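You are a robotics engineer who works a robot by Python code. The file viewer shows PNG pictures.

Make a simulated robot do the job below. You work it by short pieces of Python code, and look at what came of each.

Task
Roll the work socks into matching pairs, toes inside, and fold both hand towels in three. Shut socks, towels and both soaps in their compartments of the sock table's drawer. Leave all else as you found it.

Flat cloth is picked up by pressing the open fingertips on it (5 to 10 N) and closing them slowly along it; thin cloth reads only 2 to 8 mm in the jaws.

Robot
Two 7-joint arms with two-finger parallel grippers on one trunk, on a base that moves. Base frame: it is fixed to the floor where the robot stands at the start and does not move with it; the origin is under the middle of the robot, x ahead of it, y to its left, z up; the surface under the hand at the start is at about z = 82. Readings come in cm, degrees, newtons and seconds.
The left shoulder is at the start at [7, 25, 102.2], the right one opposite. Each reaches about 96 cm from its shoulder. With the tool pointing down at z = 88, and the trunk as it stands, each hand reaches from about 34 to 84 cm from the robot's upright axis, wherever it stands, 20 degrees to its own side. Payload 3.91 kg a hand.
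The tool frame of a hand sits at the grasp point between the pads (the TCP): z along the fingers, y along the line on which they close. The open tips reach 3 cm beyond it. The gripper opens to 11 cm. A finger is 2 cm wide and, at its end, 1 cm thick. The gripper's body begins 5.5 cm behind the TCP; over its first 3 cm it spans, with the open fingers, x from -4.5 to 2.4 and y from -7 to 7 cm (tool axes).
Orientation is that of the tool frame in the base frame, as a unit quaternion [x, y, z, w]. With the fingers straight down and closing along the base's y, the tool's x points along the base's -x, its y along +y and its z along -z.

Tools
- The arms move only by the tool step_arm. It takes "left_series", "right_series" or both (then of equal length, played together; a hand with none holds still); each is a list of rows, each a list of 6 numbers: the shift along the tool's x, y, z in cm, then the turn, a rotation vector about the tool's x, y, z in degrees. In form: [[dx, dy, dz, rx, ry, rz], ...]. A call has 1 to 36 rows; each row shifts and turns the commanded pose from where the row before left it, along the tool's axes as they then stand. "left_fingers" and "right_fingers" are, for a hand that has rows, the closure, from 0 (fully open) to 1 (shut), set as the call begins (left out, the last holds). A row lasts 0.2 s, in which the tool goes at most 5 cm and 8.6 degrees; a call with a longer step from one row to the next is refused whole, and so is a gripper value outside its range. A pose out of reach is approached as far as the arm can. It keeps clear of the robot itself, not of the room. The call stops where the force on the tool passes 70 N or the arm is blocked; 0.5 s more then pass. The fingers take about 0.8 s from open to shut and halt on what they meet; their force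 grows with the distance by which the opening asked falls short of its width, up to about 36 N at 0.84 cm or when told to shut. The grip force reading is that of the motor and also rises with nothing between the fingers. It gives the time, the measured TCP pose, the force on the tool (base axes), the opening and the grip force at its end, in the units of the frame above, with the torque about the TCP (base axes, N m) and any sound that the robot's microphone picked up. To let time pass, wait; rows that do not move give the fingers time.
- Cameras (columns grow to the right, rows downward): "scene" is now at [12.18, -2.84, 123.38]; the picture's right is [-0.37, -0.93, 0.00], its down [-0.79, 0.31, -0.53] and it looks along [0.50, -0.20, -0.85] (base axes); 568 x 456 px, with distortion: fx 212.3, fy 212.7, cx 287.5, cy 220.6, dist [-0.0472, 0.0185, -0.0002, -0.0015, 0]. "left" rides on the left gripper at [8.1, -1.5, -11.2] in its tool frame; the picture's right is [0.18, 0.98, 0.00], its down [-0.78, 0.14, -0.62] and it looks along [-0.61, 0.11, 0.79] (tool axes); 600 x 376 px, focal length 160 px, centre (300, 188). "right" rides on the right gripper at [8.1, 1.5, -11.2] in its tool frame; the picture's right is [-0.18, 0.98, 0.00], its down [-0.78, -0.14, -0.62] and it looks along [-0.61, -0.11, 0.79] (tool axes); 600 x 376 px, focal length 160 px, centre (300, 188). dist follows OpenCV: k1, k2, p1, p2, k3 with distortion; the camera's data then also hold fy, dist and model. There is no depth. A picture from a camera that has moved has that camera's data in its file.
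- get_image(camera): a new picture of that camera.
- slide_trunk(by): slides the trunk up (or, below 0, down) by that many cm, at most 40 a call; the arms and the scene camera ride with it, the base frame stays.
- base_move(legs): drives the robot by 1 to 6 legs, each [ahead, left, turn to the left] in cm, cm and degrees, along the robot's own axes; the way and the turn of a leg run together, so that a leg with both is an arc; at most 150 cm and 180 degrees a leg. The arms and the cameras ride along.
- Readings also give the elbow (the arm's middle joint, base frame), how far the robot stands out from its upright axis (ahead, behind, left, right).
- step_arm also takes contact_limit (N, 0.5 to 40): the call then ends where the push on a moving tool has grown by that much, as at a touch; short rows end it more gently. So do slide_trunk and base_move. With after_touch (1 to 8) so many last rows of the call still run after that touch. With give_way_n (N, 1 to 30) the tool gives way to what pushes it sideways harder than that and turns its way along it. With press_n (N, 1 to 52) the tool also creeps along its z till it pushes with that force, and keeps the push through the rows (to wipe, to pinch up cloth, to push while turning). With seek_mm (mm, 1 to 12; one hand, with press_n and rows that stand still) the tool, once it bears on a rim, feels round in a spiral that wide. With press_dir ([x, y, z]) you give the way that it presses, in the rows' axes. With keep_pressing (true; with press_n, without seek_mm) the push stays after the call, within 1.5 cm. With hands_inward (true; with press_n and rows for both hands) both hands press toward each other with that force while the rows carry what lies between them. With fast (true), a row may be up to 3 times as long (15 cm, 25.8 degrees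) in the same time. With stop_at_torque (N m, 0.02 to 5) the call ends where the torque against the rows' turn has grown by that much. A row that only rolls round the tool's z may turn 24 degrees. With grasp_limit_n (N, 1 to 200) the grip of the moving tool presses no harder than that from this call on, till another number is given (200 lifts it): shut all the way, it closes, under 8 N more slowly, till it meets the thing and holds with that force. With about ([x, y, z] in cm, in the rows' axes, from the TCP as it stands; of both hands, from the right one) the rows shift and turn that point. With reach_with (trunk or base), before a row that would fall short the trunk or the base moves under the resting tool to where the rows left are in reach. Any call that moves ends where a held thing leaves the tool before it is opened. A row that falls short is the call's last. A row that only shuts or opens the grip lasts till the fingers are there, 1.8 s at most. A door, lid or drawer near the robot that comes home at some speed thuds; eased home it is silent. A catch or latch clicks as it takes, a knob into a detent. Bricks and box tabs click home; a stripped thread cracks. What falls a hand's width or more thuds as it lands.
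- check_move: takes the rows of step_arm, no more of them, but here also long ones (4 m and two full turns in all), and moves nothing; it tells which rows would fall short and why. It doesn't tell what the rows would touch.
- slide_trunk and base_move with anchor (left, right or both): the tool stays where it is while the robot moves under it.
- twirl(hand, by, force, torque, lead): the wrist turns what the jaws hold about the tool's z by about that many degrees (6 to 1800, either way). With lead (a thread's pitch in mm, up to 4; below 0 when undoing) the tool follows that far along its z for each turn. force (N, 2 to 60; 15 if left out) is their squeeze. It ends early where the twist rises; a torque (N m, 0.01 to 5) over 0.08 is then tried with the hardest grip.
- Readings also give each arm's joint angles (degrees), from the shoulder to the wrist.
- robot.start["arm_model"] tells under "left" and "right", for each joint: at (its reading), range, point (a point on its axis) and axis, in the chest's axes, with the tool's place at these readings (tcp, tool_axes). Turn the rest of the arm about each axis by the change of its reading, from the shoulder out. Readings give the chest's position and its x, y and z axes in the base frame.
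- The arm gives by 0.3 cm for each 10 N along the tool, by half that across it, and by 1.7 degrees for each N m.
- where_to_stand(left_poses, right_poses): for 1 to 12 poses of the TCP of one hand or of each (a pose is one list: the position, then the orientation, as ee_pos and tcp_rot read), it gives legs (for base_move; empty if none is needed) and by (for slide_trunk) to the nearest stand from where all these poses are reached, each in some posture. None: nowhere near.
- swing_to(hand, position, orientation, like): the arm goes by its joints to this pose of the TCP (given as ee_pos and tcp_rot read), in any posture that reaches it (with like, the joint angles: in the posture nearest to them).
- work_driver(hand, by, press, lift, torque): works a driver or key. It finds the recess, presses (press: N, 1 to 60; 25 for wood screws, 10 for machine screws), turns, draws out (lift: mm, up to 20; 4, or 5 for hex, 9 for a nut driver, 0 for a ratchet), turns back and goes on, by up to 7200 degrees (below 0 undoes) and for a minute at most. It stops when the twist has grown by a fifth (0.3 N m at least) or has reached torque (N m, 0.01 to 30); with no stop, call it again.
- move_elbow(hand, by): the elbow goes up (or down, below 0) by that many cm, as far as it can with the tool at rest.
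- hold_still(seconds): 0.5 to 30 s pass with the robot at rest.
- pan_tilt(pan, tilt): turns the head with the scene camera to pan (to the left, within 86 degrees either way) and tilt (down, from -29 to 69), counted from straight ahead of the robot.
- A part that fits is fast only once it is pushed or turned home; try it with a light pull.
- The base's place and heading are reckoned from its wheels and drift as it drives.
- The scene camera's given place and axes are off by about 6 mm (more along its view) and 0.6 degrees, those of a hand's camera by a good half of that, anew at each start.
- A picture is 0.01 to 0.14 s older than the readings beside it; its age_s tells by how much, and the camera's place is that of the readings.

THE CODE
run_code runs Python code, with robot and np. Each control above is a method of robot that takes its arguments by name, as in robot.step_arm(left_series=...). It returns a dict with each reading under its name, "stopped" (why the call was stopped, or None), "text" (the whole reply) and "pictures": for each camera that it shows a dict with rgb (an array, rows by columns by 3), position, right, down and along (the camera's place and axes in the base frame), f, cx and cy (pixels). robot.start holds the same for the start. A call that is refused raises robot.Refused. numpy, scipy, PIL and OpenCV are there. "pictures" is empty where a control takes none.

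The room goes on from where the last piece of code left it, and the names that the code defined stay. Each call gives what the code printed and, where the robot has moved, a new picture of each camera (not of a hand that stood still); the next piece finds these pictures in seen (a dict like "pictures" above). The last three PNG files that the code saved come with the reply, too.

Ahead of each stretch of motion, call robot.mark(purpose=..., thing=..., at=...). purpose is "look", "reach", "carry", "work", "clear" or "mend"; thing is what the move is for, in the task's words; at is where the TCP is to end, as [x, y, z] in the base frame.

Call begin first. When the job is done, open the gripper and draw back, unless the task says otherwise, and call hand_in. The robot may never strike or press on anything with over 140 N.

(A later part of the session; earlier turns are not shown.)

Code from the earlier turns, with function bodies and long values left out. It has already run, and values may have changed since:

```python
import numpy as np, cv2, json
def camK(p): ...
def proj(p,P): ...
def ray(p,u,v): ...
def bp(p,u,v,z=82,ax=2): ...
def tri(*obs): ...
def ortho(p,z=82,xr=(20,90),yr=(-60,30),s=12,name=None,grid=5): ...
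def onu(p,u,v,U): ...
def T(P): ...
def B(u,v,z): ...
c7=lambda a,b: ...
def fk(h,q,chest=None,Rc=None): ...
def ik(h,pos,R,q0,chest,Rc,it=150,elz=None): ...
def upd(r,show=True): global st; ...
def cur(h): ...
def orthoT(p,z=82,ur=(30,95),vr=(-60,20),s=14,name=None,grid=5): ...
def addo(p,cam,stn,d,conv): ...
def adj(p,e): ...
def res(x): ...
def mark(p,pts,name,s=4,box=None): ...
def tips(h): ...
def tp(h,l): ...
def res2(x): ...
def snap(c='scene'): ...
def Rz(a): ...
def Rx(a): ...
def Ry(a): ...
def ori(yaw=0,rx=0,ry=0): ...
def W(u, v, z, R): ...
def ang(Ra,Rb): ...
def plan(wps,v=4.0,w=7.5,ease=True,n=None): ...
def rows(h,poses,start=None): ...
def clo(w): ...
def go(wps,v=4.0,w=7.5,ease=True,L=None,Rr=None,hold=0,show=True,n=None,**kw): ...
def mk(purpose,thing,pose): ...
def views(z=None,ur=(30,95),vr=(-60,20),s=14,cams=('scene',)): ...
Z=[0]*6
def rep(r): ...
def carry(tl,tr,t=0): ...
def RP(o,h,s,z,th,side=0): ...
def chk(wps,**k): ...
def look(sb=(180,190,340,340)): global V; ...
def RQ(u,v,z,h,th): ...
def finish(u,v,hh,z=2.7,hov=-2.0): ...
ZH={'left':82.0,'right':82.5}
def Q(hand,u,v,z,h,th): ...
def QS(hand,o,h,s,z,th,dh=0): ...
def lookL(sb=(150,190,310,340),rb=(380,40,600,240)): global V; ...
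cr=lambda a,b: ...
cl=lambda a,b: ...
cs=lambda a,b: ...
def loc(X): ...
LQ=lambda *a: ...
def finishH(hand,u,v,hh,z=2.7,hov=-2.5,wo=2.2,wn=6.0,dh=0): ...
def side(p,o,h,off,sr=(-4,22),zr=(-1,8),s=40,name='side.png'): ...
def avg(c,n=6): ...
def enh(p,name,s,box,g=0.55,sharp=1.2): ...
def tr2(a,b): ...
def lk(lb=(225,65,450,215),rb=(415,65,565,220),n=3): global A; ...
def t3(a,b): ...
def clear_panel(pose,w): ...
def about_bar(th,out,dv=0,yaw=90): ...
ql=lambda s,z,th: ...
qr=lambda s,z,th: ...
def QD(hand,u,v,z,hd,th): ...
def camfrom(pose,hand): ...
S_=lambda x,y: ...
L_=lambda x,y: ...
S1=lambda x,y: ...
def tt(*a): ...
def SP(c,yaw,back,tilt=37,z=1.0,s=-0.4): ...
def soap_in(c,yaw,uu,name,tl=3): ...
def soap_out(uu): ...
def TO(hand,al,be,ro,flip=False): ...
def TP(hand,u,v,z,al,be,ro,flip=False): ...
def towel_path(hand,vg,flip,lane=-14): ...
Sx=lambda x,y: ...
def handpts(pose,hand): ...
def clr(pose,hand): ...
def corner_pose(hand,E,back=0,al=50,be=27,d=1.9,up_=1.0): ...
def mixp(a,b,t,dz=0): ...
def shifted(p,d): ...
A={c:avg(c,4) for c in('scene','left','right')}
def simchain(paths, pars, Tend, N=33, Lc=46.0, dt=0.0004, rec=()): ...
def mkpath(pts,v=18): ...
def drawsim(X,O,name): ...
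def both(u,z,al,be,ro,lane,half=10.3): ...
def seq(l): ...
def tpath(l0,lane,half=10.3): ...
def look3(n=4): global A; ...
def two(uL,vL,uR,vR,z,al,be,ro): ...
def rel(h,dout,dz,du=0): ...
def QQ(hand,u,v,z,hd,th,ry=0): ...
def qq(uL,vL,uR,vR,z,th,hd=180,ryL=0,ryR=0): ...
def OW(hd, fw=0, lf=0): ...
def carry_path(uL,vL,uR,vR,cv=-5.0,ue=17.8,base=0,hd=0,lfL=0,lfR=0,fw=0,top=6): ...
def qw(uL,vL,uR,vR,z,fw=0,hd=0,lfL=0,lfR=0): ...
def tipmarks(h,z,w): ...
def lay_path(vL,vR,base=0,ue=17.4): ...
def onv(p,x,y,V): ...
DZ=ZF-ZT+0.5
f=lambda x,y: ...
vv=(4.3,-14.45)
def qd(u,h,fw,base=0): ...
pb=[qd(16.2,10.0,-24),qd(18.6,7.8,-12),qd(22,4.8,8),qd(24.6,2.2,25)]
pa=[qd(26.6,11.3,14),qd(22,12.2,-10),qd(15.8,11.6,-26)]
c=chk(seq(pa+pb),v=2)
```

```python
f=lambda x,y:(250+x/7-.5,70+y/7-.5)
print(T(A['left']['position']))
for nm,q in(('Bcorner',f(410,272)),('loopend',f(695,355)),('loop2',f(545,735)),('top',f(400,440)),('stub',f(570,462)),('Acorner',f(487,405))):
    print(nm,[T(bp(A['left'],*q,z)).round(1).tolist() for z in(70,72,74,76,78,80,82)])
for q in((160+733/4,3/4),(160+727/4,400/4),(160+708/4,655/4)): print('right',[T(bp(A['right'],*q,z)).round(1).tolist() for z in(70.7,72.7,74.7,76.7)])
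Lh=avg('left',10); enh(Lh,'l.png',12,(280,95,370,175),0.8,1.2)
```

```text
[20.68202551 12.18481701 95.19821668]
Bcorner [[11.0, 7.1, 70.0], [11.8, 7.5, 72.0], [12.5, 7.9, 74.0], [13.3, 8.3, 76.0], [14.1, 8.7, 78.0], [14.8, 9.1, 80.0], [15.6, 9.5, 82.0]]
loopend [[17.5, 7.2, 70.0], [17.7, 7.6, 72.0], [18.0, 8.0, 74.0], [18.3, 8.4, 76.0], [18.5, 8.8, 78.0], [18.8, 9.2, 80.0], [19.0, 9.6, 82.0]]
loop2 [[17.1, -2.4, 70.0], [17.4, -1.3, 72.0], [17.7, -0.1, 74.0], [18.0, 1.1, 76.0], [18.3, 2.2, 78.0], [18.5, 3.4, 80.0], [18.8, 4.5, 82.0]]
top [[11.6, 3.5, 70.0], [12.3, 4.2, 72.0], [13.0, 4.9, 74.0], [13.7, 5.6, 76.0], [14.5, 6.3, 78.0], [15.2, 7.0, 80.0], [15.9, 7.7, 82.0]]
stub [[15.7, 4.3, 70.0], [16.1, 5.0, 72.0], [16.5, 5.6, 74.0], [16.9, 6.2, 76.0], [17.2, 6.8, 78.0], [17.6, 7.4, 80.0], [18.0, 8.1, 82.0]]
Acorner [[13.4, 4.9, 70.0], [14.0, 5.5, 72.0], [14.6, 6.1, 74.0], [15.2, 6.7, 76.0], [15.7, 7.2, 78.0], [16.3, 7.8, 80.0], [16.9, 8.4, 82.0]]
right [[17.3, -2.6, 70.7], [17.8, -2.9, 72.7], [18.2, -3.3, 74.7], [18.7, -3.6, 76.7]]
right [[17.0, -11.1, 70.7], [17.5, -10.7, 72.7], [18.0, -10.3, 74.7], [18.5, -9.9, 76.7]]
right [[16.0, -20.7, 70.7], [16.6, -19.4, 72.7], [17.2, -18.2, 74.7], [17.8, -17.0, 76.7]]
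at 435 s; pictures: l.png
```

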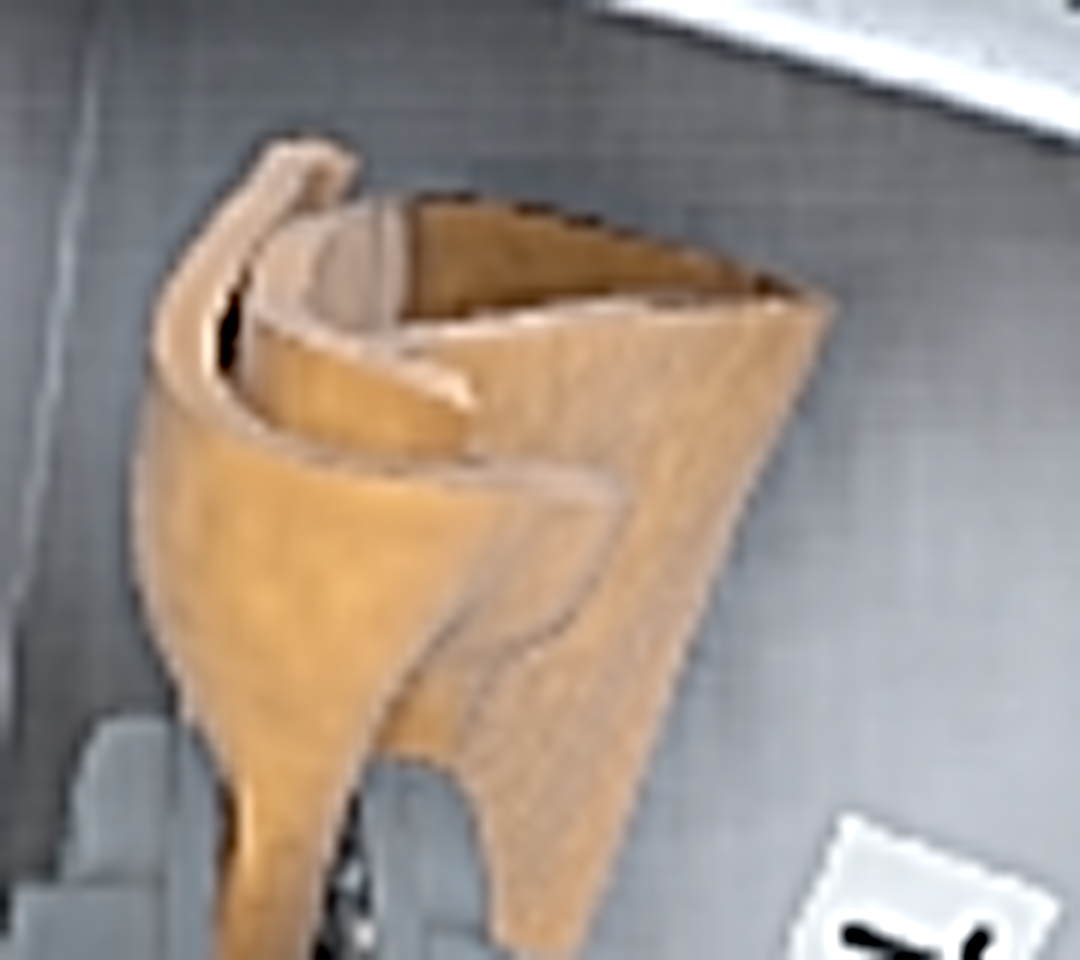

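```python
pa=[qd(15.8,14.8,-28)]
c=chk(seq(pa),v=2)
if 'every row' in c['text']:
    mk('mend','orange hand towel',pa[-1]['right'])
    r=go(seq(pa),v=1.4)
    look3(); enh(A['left'],'l.png',10,(270,85,380,180),0.8,1.0); enh(A['right'],'r.png',4,(160,0,460,230),0.9,0.8)
```

```text
2 rows: every row is in reach
t 436.3 stopped None
  left tip [15.75  4.38 84.8 ] z [-0.47 -0.   -0.88] y [ 0.88  0.   -0.47] F [0.0, -1.6, 0.3] w 1.03 g 12.9 q [53, 61, -96, 139, 77, -84, -11] el [ 20.  40. 112.]
  right tip [ 15.82 -14.44  85.34] z [-0.47 -0.   -0.88] y [ 0.88 -0.   -0.47] F [-0.3, 2.1, -0.4] w 1.14 g 12.2 q [64, 10, -103, 119, -95, 78, 19] el [ 38. -49. 107.]
at 437 s; pictures: scene, right, left, l.png, r.png
```

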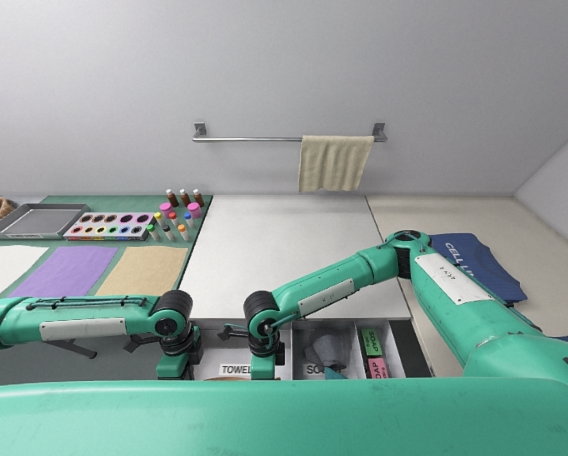

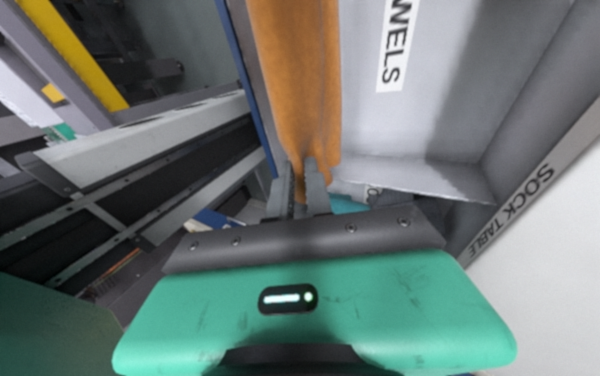

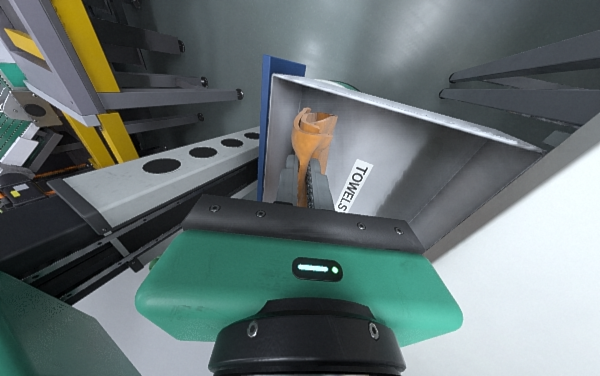

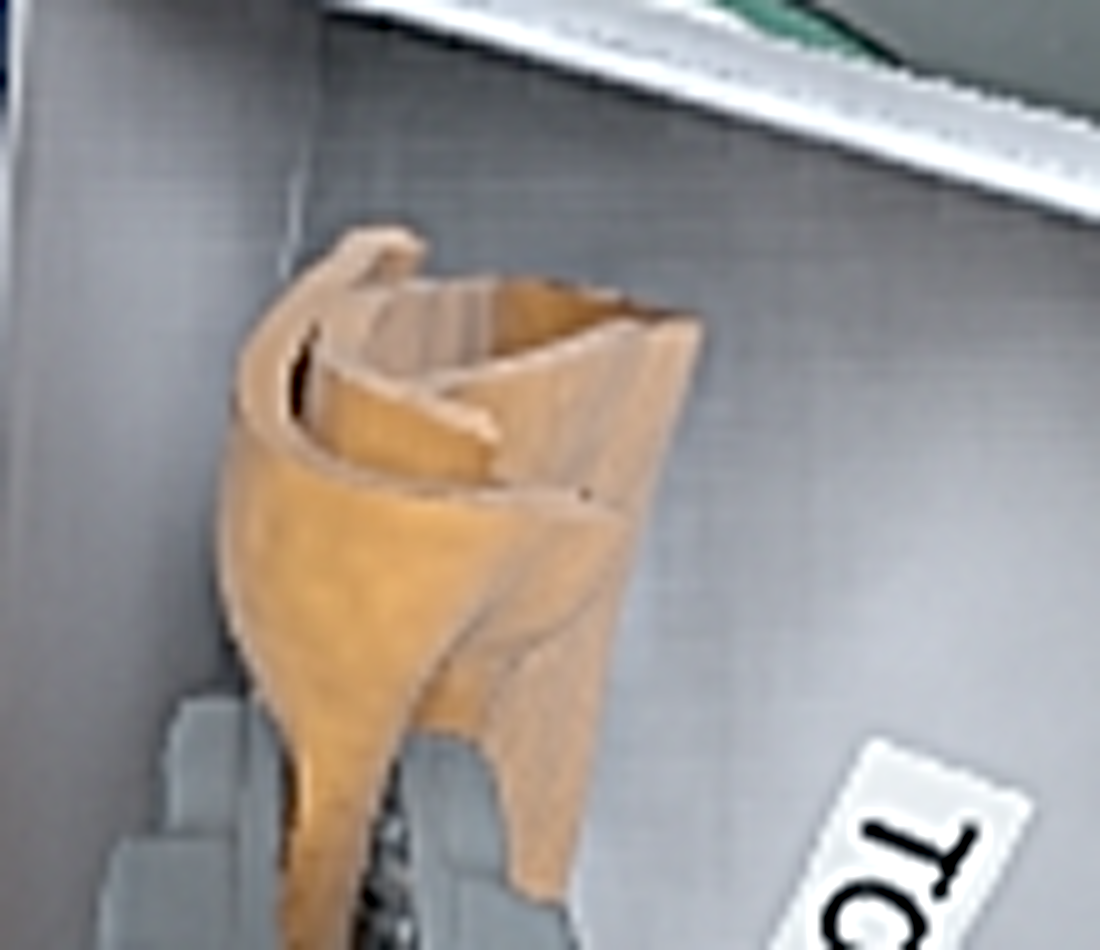

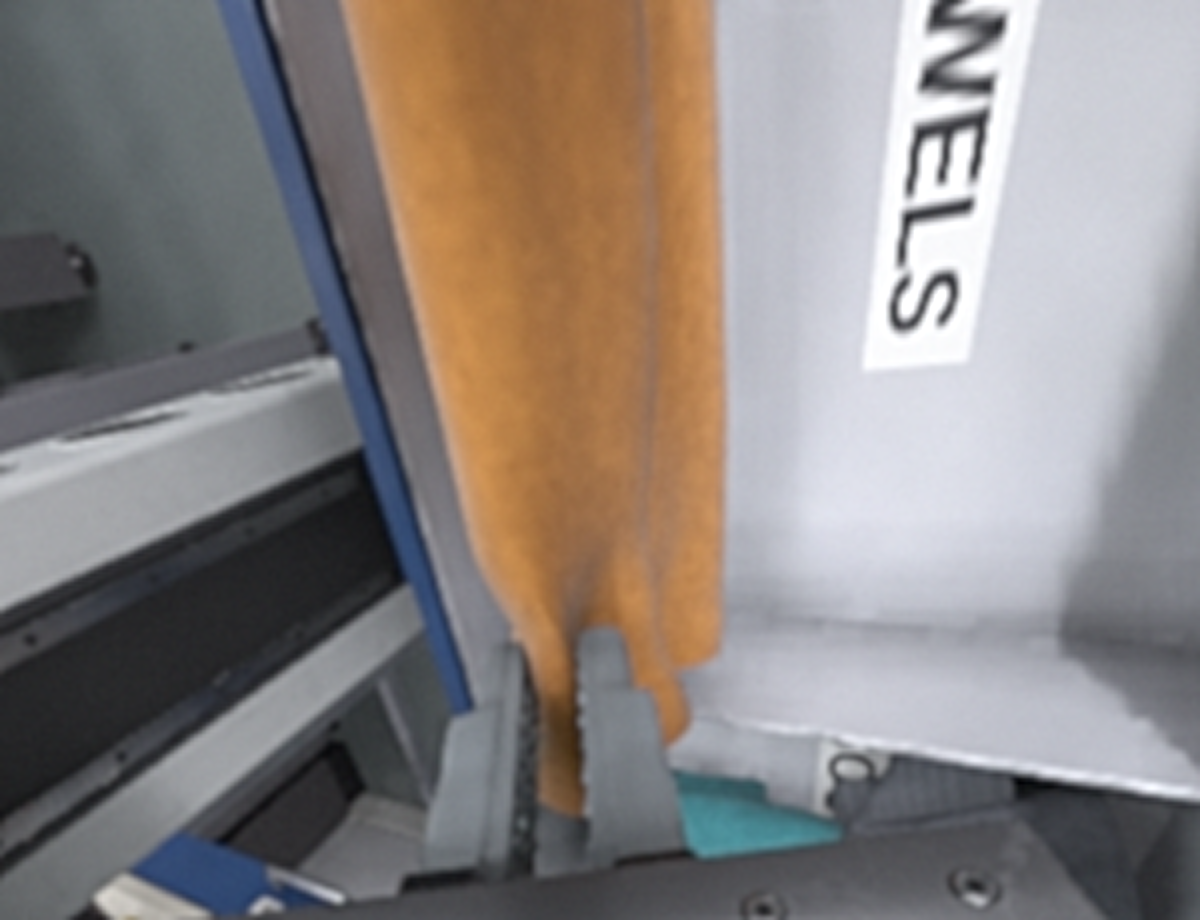

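```python
pb=[qd(15.0,12.9,-30),qd(17.6,11.2,-28),qd(20.6,8.8,-18),qd(23.4,5.8,2)]
pc=[qd(25.6,2.6,22)]
c=chk(seq(pb+pc),v=2)
if 'every row' in c['text']:
    mk('mend','orange hand towel',pb[-1]['right'])
    r=go(seq(pb),v=1.7)
    look3(); enh(A['left'],'l.png',7,(210,70,380,200),0.7,1.0); enh(A['right'],'r.png',4,(130,0,430,230),0.9,0.8)
```

```text
11 rows: every row is in reach
t 440.1 stopped None
  left tip [23.38  4.21 75.89] z [ 0.04 -0.   -1.  ] y [1.   0.   0.04] F [-0.2, -0.5, -0.1] w 1.03 g 12.9 q [46, 59, -102, 135, 35, -75, -3] el [ 19.  39. 109.]
  right tip [ 23.41 -14.43  76.37] z [ 0.04 -0.   -1.  ] y [ 1.   -0.    0.04] F [-0.3, 1.1, 0.0] w 1.06 g 12.0 q [64, 6, -115, 116, -128, 80, 30] el [ 38. -47. 107.]
at 440 s; pictures: scene, right, left, l.png, r.png
```

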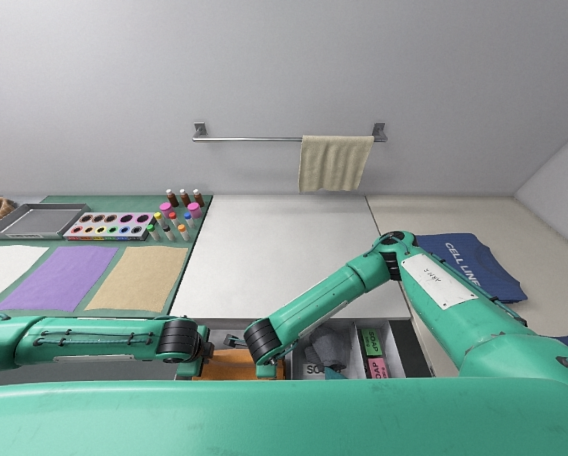

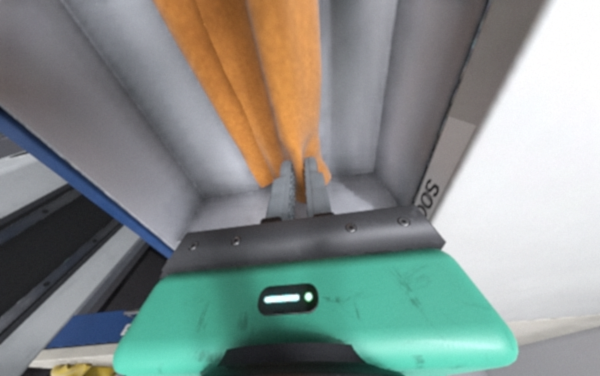

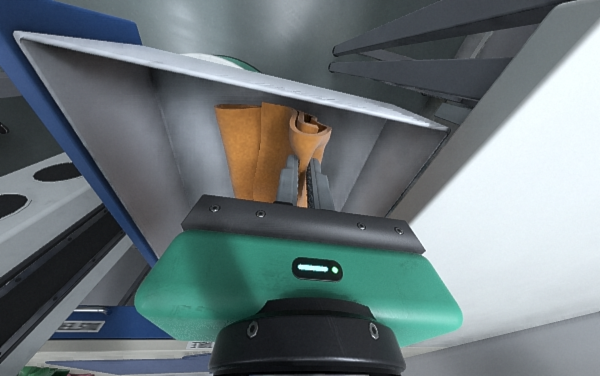

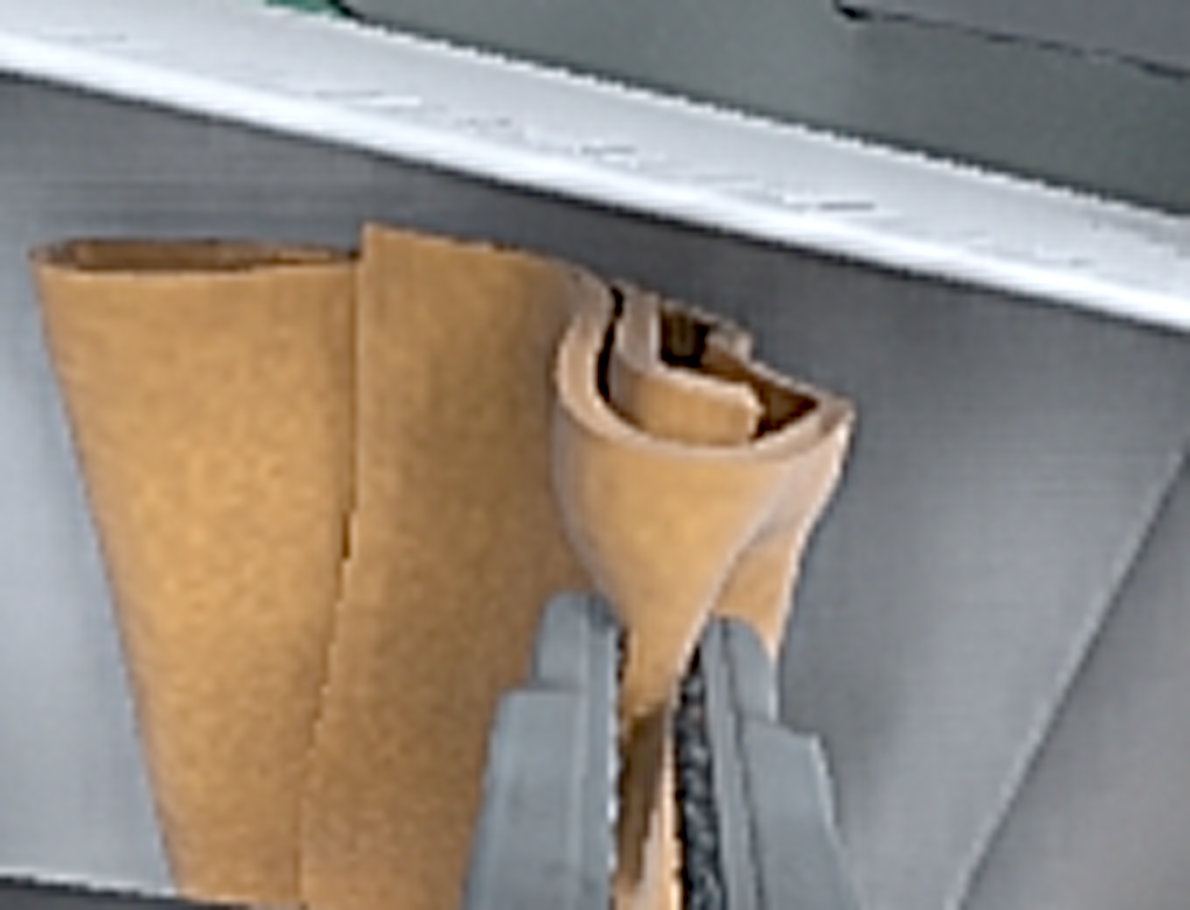

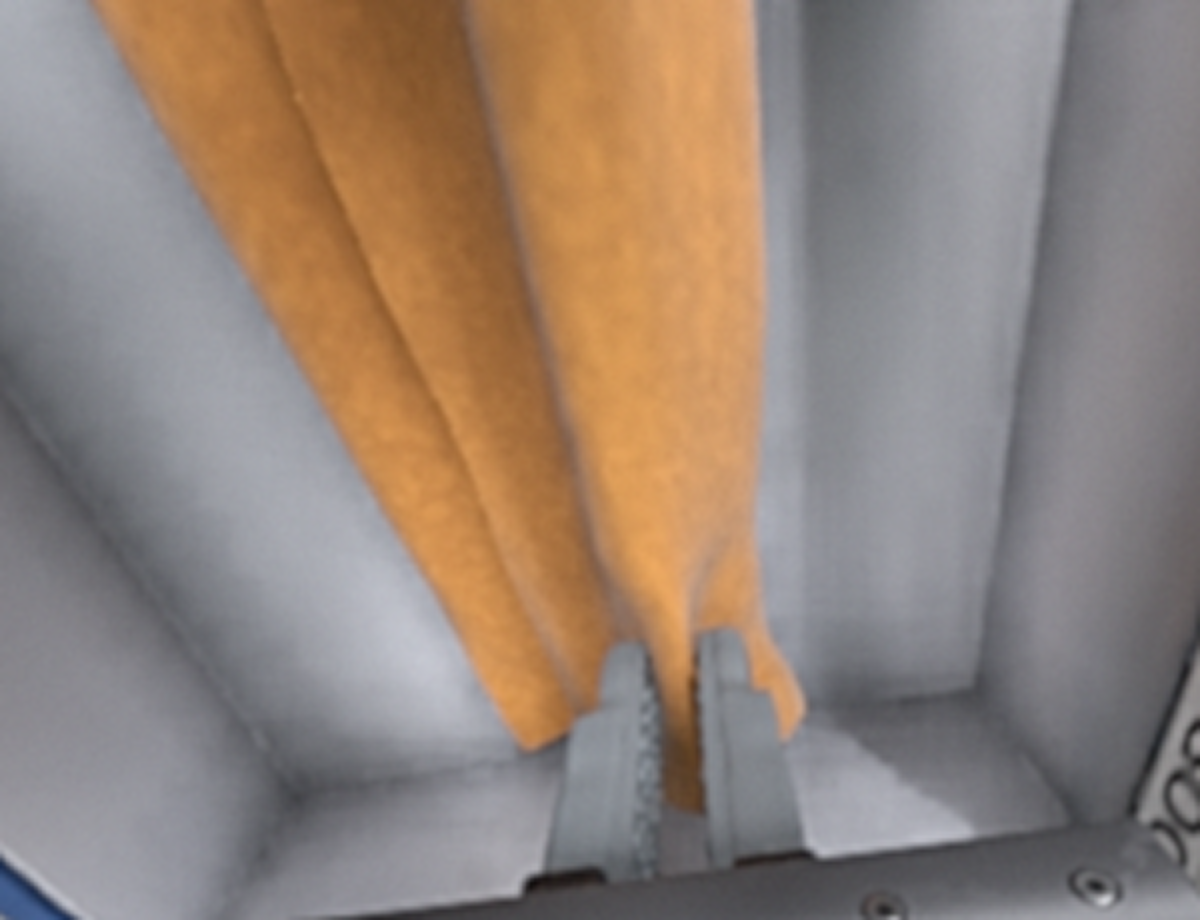

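```python
f=lambda x,y:(210+x/7-.5,70+y/7-.5)
for nm,q,z in(('crease',f(33,258),70.8),('crease2',f(175,885),70.8),('Bcorner',f(366,226),71.3),('B2',f(300,890),71.3),('stub',f(850,410),75),('Acorner',f(755,395),76.5)):
    print(nm,T(bp(A['left'],*q,z)).round(1))
f=lambda x,y:(130+x/4-.5,y/4-.5)
for nm,q,z in(('crease',f(92,3),71.3),('crease',f(330,410),71.3),('crease',f(528,748),71.3),('B',f(262,3),71.8),('B',f(440,410),71.8),('B',f(578,710),71.8)):
    print(nm,T(bp(A['right'],*q,z)).round(1))
```

```text
crease [13.6  6.9 70.8]
crease2 [14.9 -5.9 70.8]
Bcorner [18.7  8.4 71.3]
B2 [17.7 -5.1 71.3]
stub [25.6  8.  75. ]
Acorner [24.   8.4 76.5]
crease [14.6 -0.8 71.3]
crease [15.5 -7.9 71.3]
crease [ 17.  -19.3  71.3]
B [17.9 -1.4 71.8]
B [18.4 -8.4 71.8]
B [ 19.3 -17.7  71.8]
at 440 s; pictures: none, as the robot has not moved
```

```python
def qd2(uL,uR,h,fw): return qw(uL,vv[0],uR,vv[1],DZ+h,fw)
pc=[qd2(25.2,25.6,4.0,15),qd2(25.6,26.2,2.4,25)]
c=chk(seq(pc),v=1.5)
mk('mend','orange hand towel',pc[-1]['right'])
r=go(seq(pc),v=1.5,show=False)
mk('clear','orange hand towel',qd(25,8,10)['right'])
r=go(seq([qd2(26.6,27.2,3.0,25)]),n=2,L=3.2,Rr=3.2,grasp_limit_n=200,show=False)
r=go(seq([qd2(26.6,27,6,20),qd2(25,25,9,10)]),v=2)
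look3(); enh(A['left'],'l.png',7,(200,70,380,200),0.7,1.0); enh(A['right'],'r.png',4,(130,0,430,230),0.9,0.8)
```

```text
4 rows: every row is in reach
t 443.7 stopped None
  left tip [24.96  4.31 79.13] z [ 0.18  0.   -0.98] y [ 0.98 -0.01  0.18] F [0.0, 0.4, -0.4] w 3.25 g 0.1 q [46, 61, -101, 140, 26, -78, 0] el [ 18.  40. 110.]
  right tip [ 24.97 -14.45  79.62] z [ 0.18  0.   -0.98] y [0.98 0.   0.18] F [-0.6, 0.5, 0.3] w 3.19 g 0.1 q [67, 5, -115, 120, -133, 86, 34] el [ 39. -46. 109.]
at 444 s; pictures: scene, right, left, l.png, r.png
```

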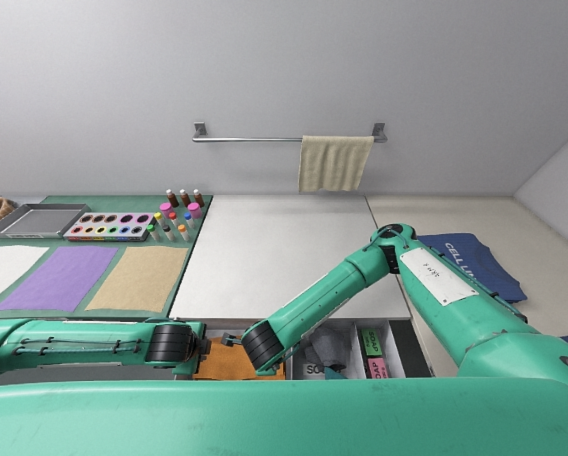

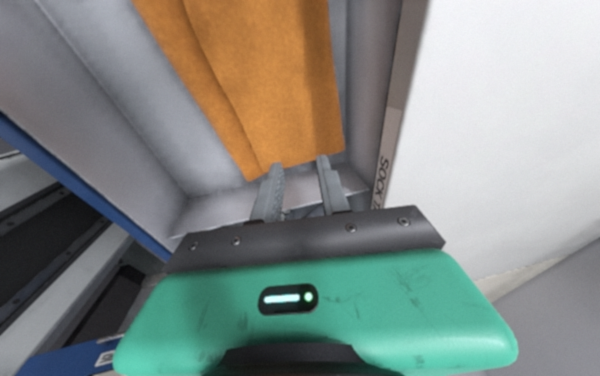

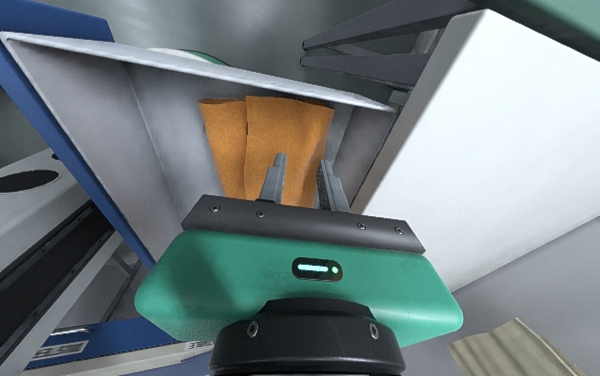

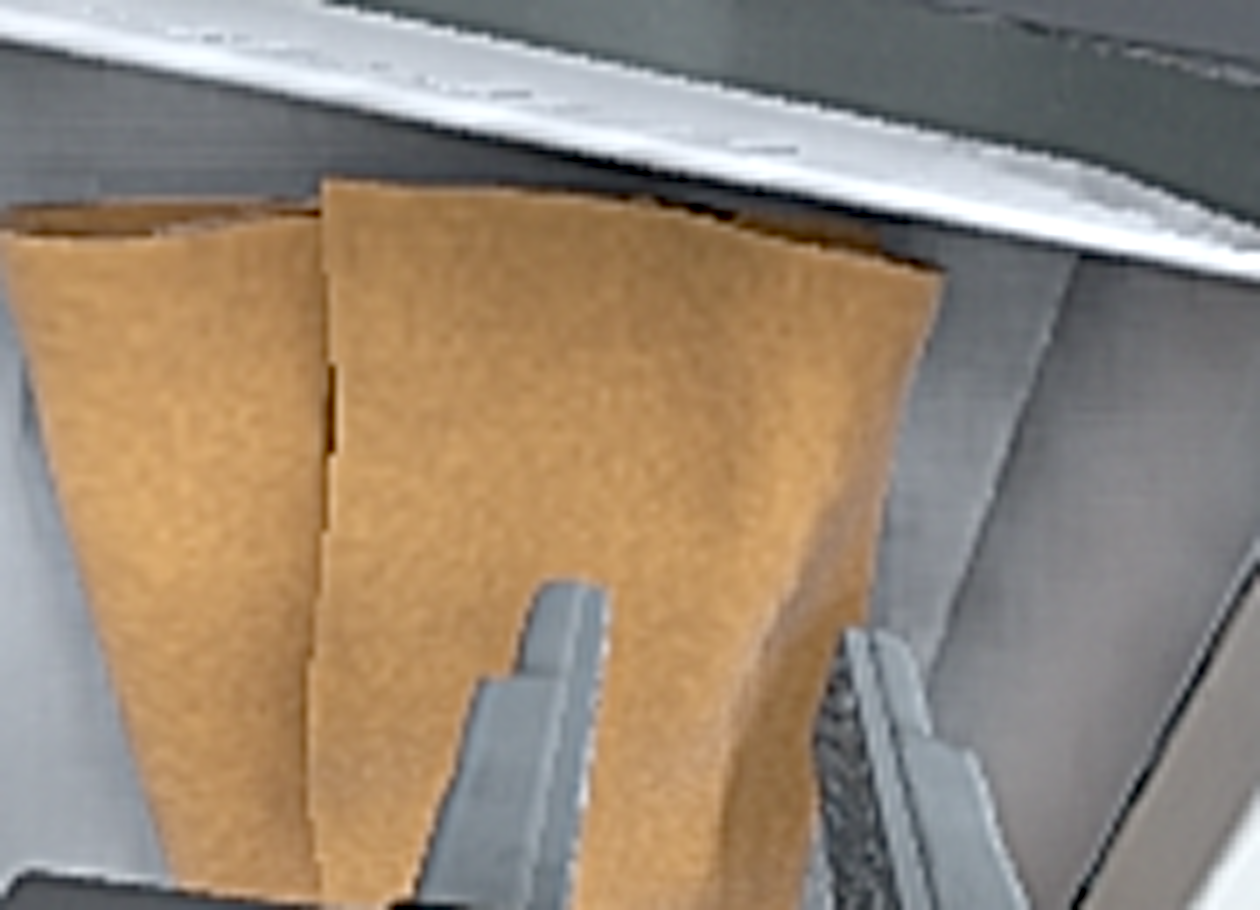

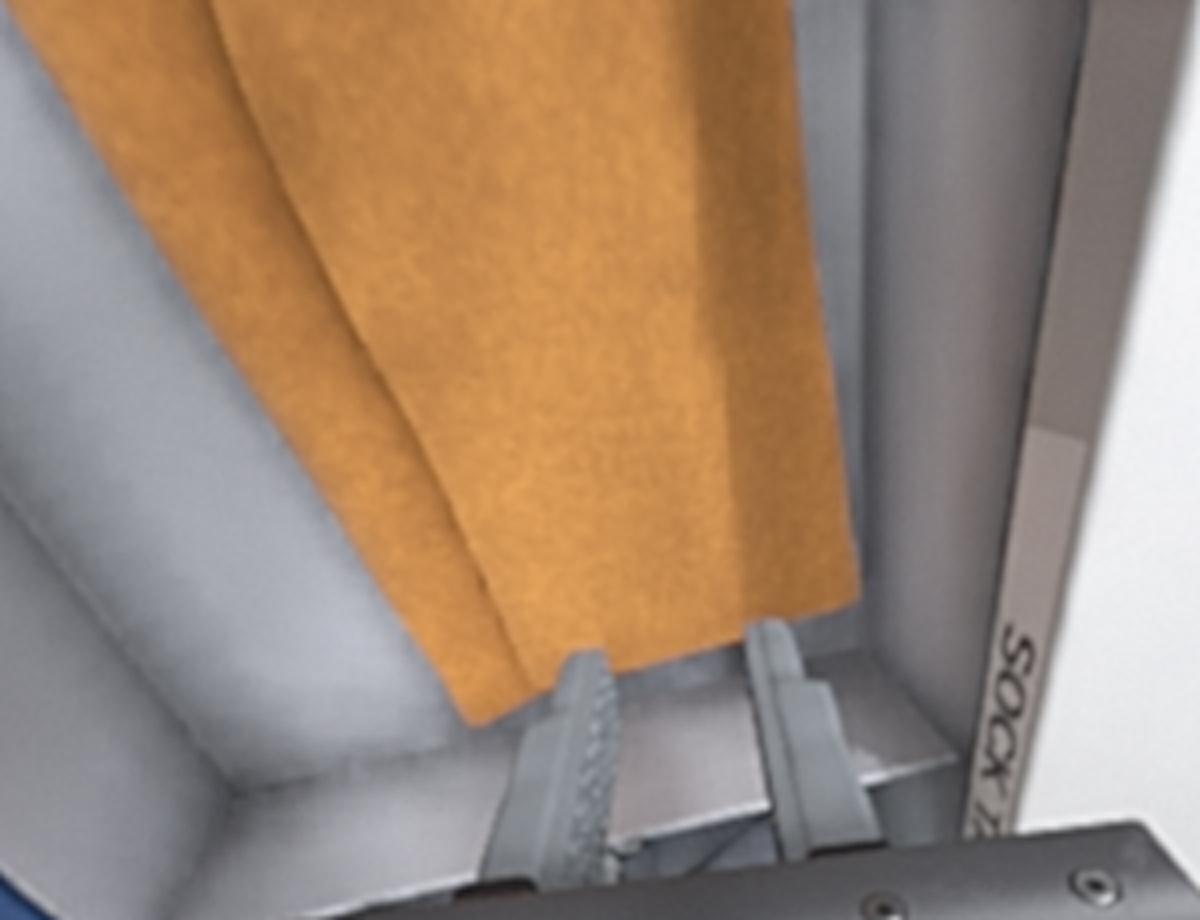

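```python
f=lambda x,y:(200+x/7-.5,70+y/7-.5)
for nm,q,z in(('crease',f(-5,222),70.8),('crease2',f(170,875),70.8),('Bcorner',f(322,181),71.3),('B2',f(320,890),71.3),('far',f(943,273),71.3),('far2',f(865,620),70.8),('far3',f(805,900),70.8),('A?',f(880,240),70.8)):
    print(nm,T(bp(A['left'],*q,z)).round(1))
f=lambda x,y:(130+x/4-.5,y/4-.5)
for nm,q,z in(('crease',f(3,3),71.3),('crease',f(270,410),71.3),('crease',f(475,727),71.3),('B',f(210,3),71.8),('B',f(400,410),71.8),('B',f(533,690),71.8),('far',f(793,3),71.3),('far',f(825,350),71.3),('far',f(860,597),71.3)):
    print(nm,T(bp(A['right'],*q,z)).round(1))
```

```text
crease [14.   6.9 70.8]
crease2 [15.1 -7.2 70.8]
Bcorner [19.1  8.4 71.3]
B2 [18.6 -7.2 71.3]
far [30.2  8.5 71.3]
far2 [30.9  1.  70.8]
far3 [31.6 -7.8 70.8]
A? [29.   8.8 70.8]
crease [14.5  0.1 71.3]
crease [15.6 -7.8 71.3]
crease [ 17.2 -19.3  71.3]
B [18.6 -0.6 71.8]
B [19.1 -8.4 71.8]
B [ 19.9 -18.   71.8]
far [31.3 -2.2 71.3]
far [31.8 -9.4 71.3]
far [ 32.8 -17.8  71.3]
at 444 s; pictures: none, as the robot has not moved
```

```python
def q2(L,R,hd=0):  # each: (u,v,h above table,fw)
    return {'left':W(L[0],L[1],ZH['left']+L[2],OW(hd,L[3])),'right':W(R[0],R[1],ZH['right']+R[2],OW(hd,R[3]))}
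hov=[q2((20.5,3.8,DZ+6,3),(21,-15,DZ+6,7)),q2((16.9,3.3,DZ+2.8,0),(17.8,-15.3,DZ+2.8,7))]
drag=[q2((17.6,3.3,DZ+6,-10),(18.2,-15.3,DZ+6,-8)),q2((21,3.3,DZ+14,-18),(21.3,-15.3,DZ+14,-18)),q2((28,3,8,-18),(28,-15.6,8,-18)),q2((42,0.5,8.5,-20),(42,-18.1,8.5,-20)),q2((56,-3,6,-18),(56,-21.6,6,-18)),q2((64,-4,3,-12),(64,-22.6,3,-12))]
c=chk(seq(hov+drag),v=3.5)
mk('mend','orange hand towel',hov[-1]['right'])
r=go(seq(hov),v=2.5,L=3.5,Rr=3.7)
look3(); mark(A['left'],tipmarks('left',70.7,3.5),'l.png',5,(200,70,420,220)); mark(A['right'],tipmarks('right',71.2,3.7),'r.png',5,(200,70,420,230))
```

```text
24 rows: every row is in reach
t 445.2 stopped None
  left tip [16.87  3.26 72.87] z [ 0. -0. -1.] y [1. 0. 0.] F [0.0, 0.5, 0.4] w 3.53 g 0.0 q [37, 57, -104, 135, 25, -75, 2] el [ 17.  38. 106.]
  right tip [ 17.84 -15.31  73.28] z [ 0.12 -0.   -0.99] y [0.99 0.   0.12] F [0.0, 0.2, 0.2] w 3.69 g 0.1 q [58, 3, -122, 118, -140, 84, 39] el [ 36. -45. 103.]
at 445 s; pictures: scene, right, left, l.png, r.png
```

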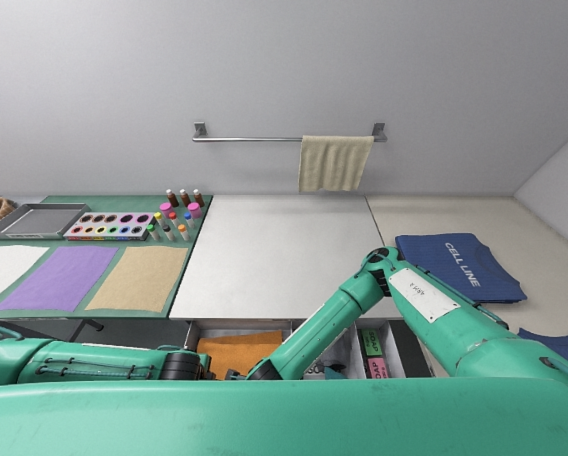

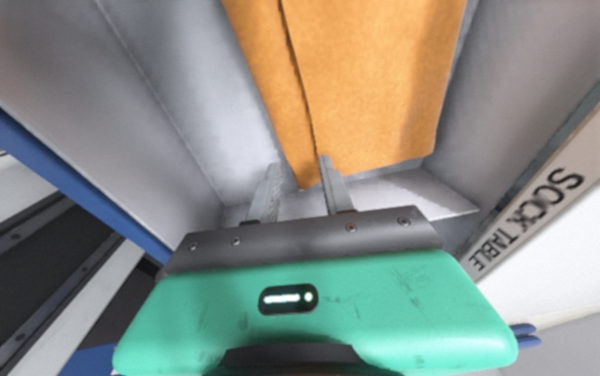

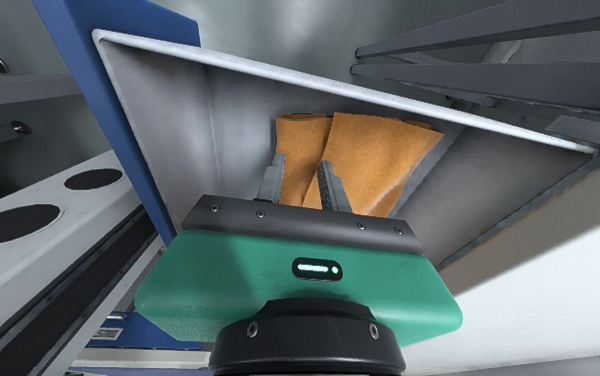

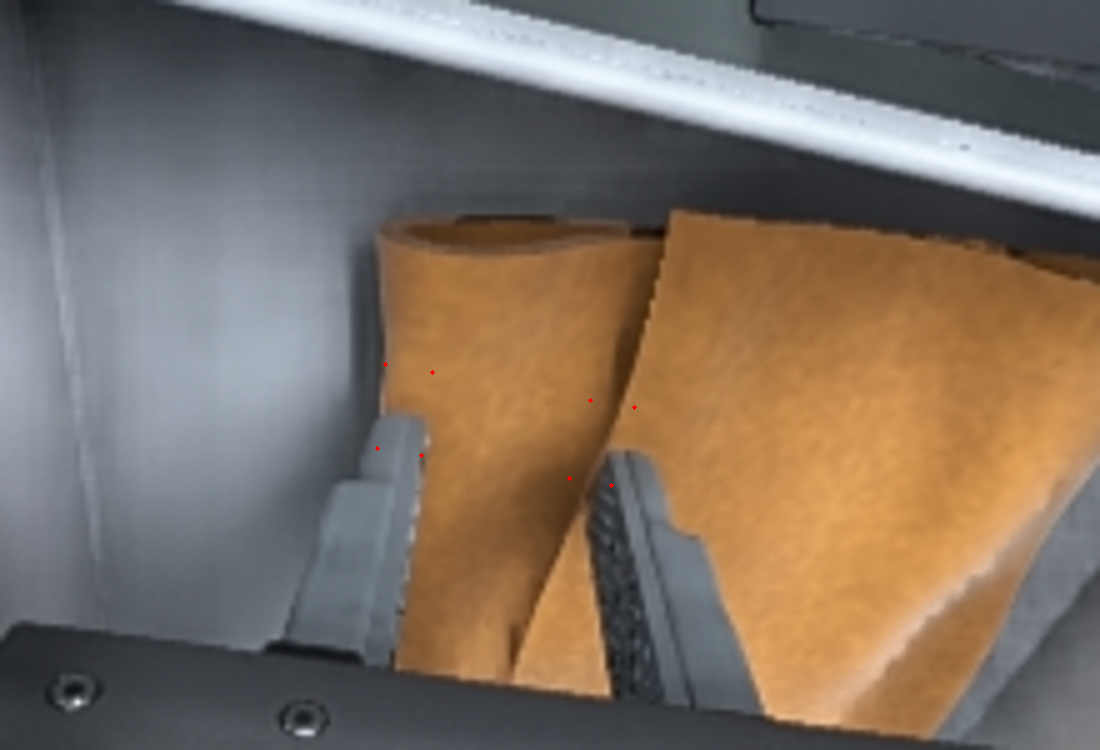

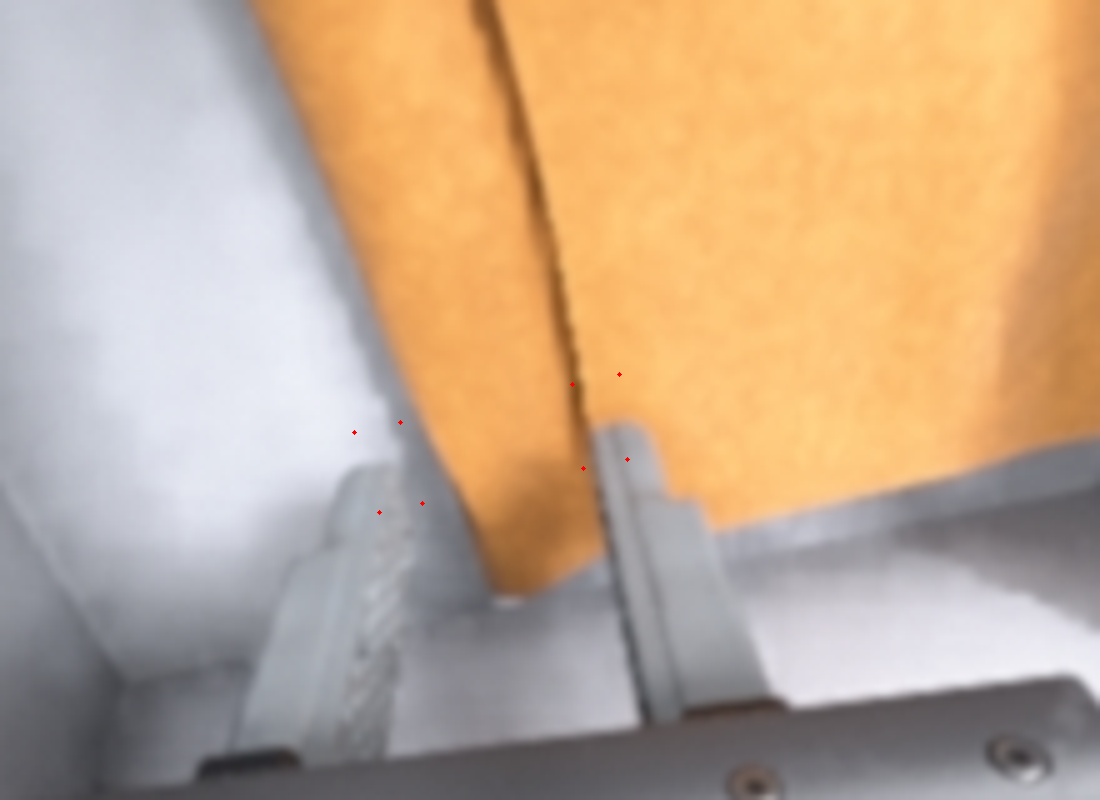

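```python
def campos(h,pose): return pose[0]+pose[1]@np.array([8.1,-1.5 if h=='left' else 1.5,-11.2])
cl=T(campos('left',W(24.96,4.31,79.13,OW(0,10.2)))); cr=T(campos('right',W(24.97,-14.45,79.62,OW(0,10.2))))
print(cl,cr,T(campos('left',cur('left')))-T(A['left']['position']))
def height(h,c0,P0s,px):
    # plane through old camera and two old edge points, cut by new ray
    n=np.cross(np.array(P0s[0])-c0,np.array(P0s[1])-c0); c,r=ray(A[h],*px); a=T(c); d=T(c+r)-a
    return (a+d*((c0-a)@n)/(d@n)).round(2)
f=lambda x,y:(200+x/5-.5,70+y/5-.5)
print('B L',height('left',cl,[(19.1,8.4,71.3),(18.6,-7.2,71.3)],f(671,210)),height('left',cl,[(19.1,8.4,71.3),(18.6,-7.2,71.3)],f(612,430)),height('left',cl,[(19.1,8.4,71.3),(18.6,-7.2,71.3)],f(515,675)))
print('crease L',height('left',cl,[(14,6.9,70.8),(15.1,-7.2,70.8)],f(378,235)),height('left',cl,[(14,6.9,70.8),(15.1,-7.2,70.8)],f(395,660)))
print('B R',height('right',cr,[(19.1,-8.4,71.8),(19.9,-18,71.8)],f(530,130)),height('right',cr,[(19.1,-8.4,71.8),(19.9,-18,71.8)],f(585,410)))
print('crease R',height('right',cr,[(15.6,-7.8,71.3),(17.2,-19.3,71.3)],f(400,370)),height('right',cr,[(15.6,-7.8,71.3),(17.2,-19.3,71.3)],f(495,595)))
```

```text
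[20.96910328 12.41       92.83995052] [23.9316901  -6.35       93.86120474] [ 0.02882062  0.14601546 -0.01956754]
B L [19.07  8.34 71.  ] [19.    4.15 71.75] [18.62 -4.42 70.46]
crease L [13.61  6.52 69.55] [15.18 -2.99 72.01]
B R [19.35 -9.39 72.55] [ 19.71 -14.4   72.3 ]
crease R [ 16.26 -13.28  71.04] [ 17.11 -19.37  71.03]
at 445 s; pictures: none, as the robot has not moved
```

```python
p=[q2((20.2,5.9,DZ+2.4,-2),(21.0,-15.9,DZ+2.4,0)),q2((20.55,6.0,DZ+1.2,-3),(21.3,-16,DZ+1.2,-3))]
mk('mend','orange hand towel',p[-1]['right'])
r=go(seq(p),v=1.8,L=4.0,Rr=4.0,show=False)
r=upd(robot.step_arm(left_series=[Z]*3,right_series=[Z]*3,press_n=3))
look3(); enh(A['left'],'l.png',6,(230,90,400,200),0.7,1.0); enh(A['right'],'r.png',6,(220,80,400,220),0.9,0.8)
```

```text
t 447.5 stopped None
  left tip [20.55  5.93 71.26] z [-0.05 -0.   -1.  ] y [ 1.    0.   -0.05] F [-0.6, 0.4, 3.5] w 4.05 g 0.2 q [42, 60, -104, 129, 36, -68, -6] el [ 18.  39. 109.]
  right tip [ 21.34 -16.01  71.73] z [-0.05 -0.   -1.  ] y [ 1.   -0.01 -0.05] F [-0.5, 0.4, 1.4] w 3.97 g 0.1 q [60, 9, -119, 112, -129, 74, 27] el [ 37. -48. 105.]
at 447 s; pictures: scene, right, left, l.png, r.png
```

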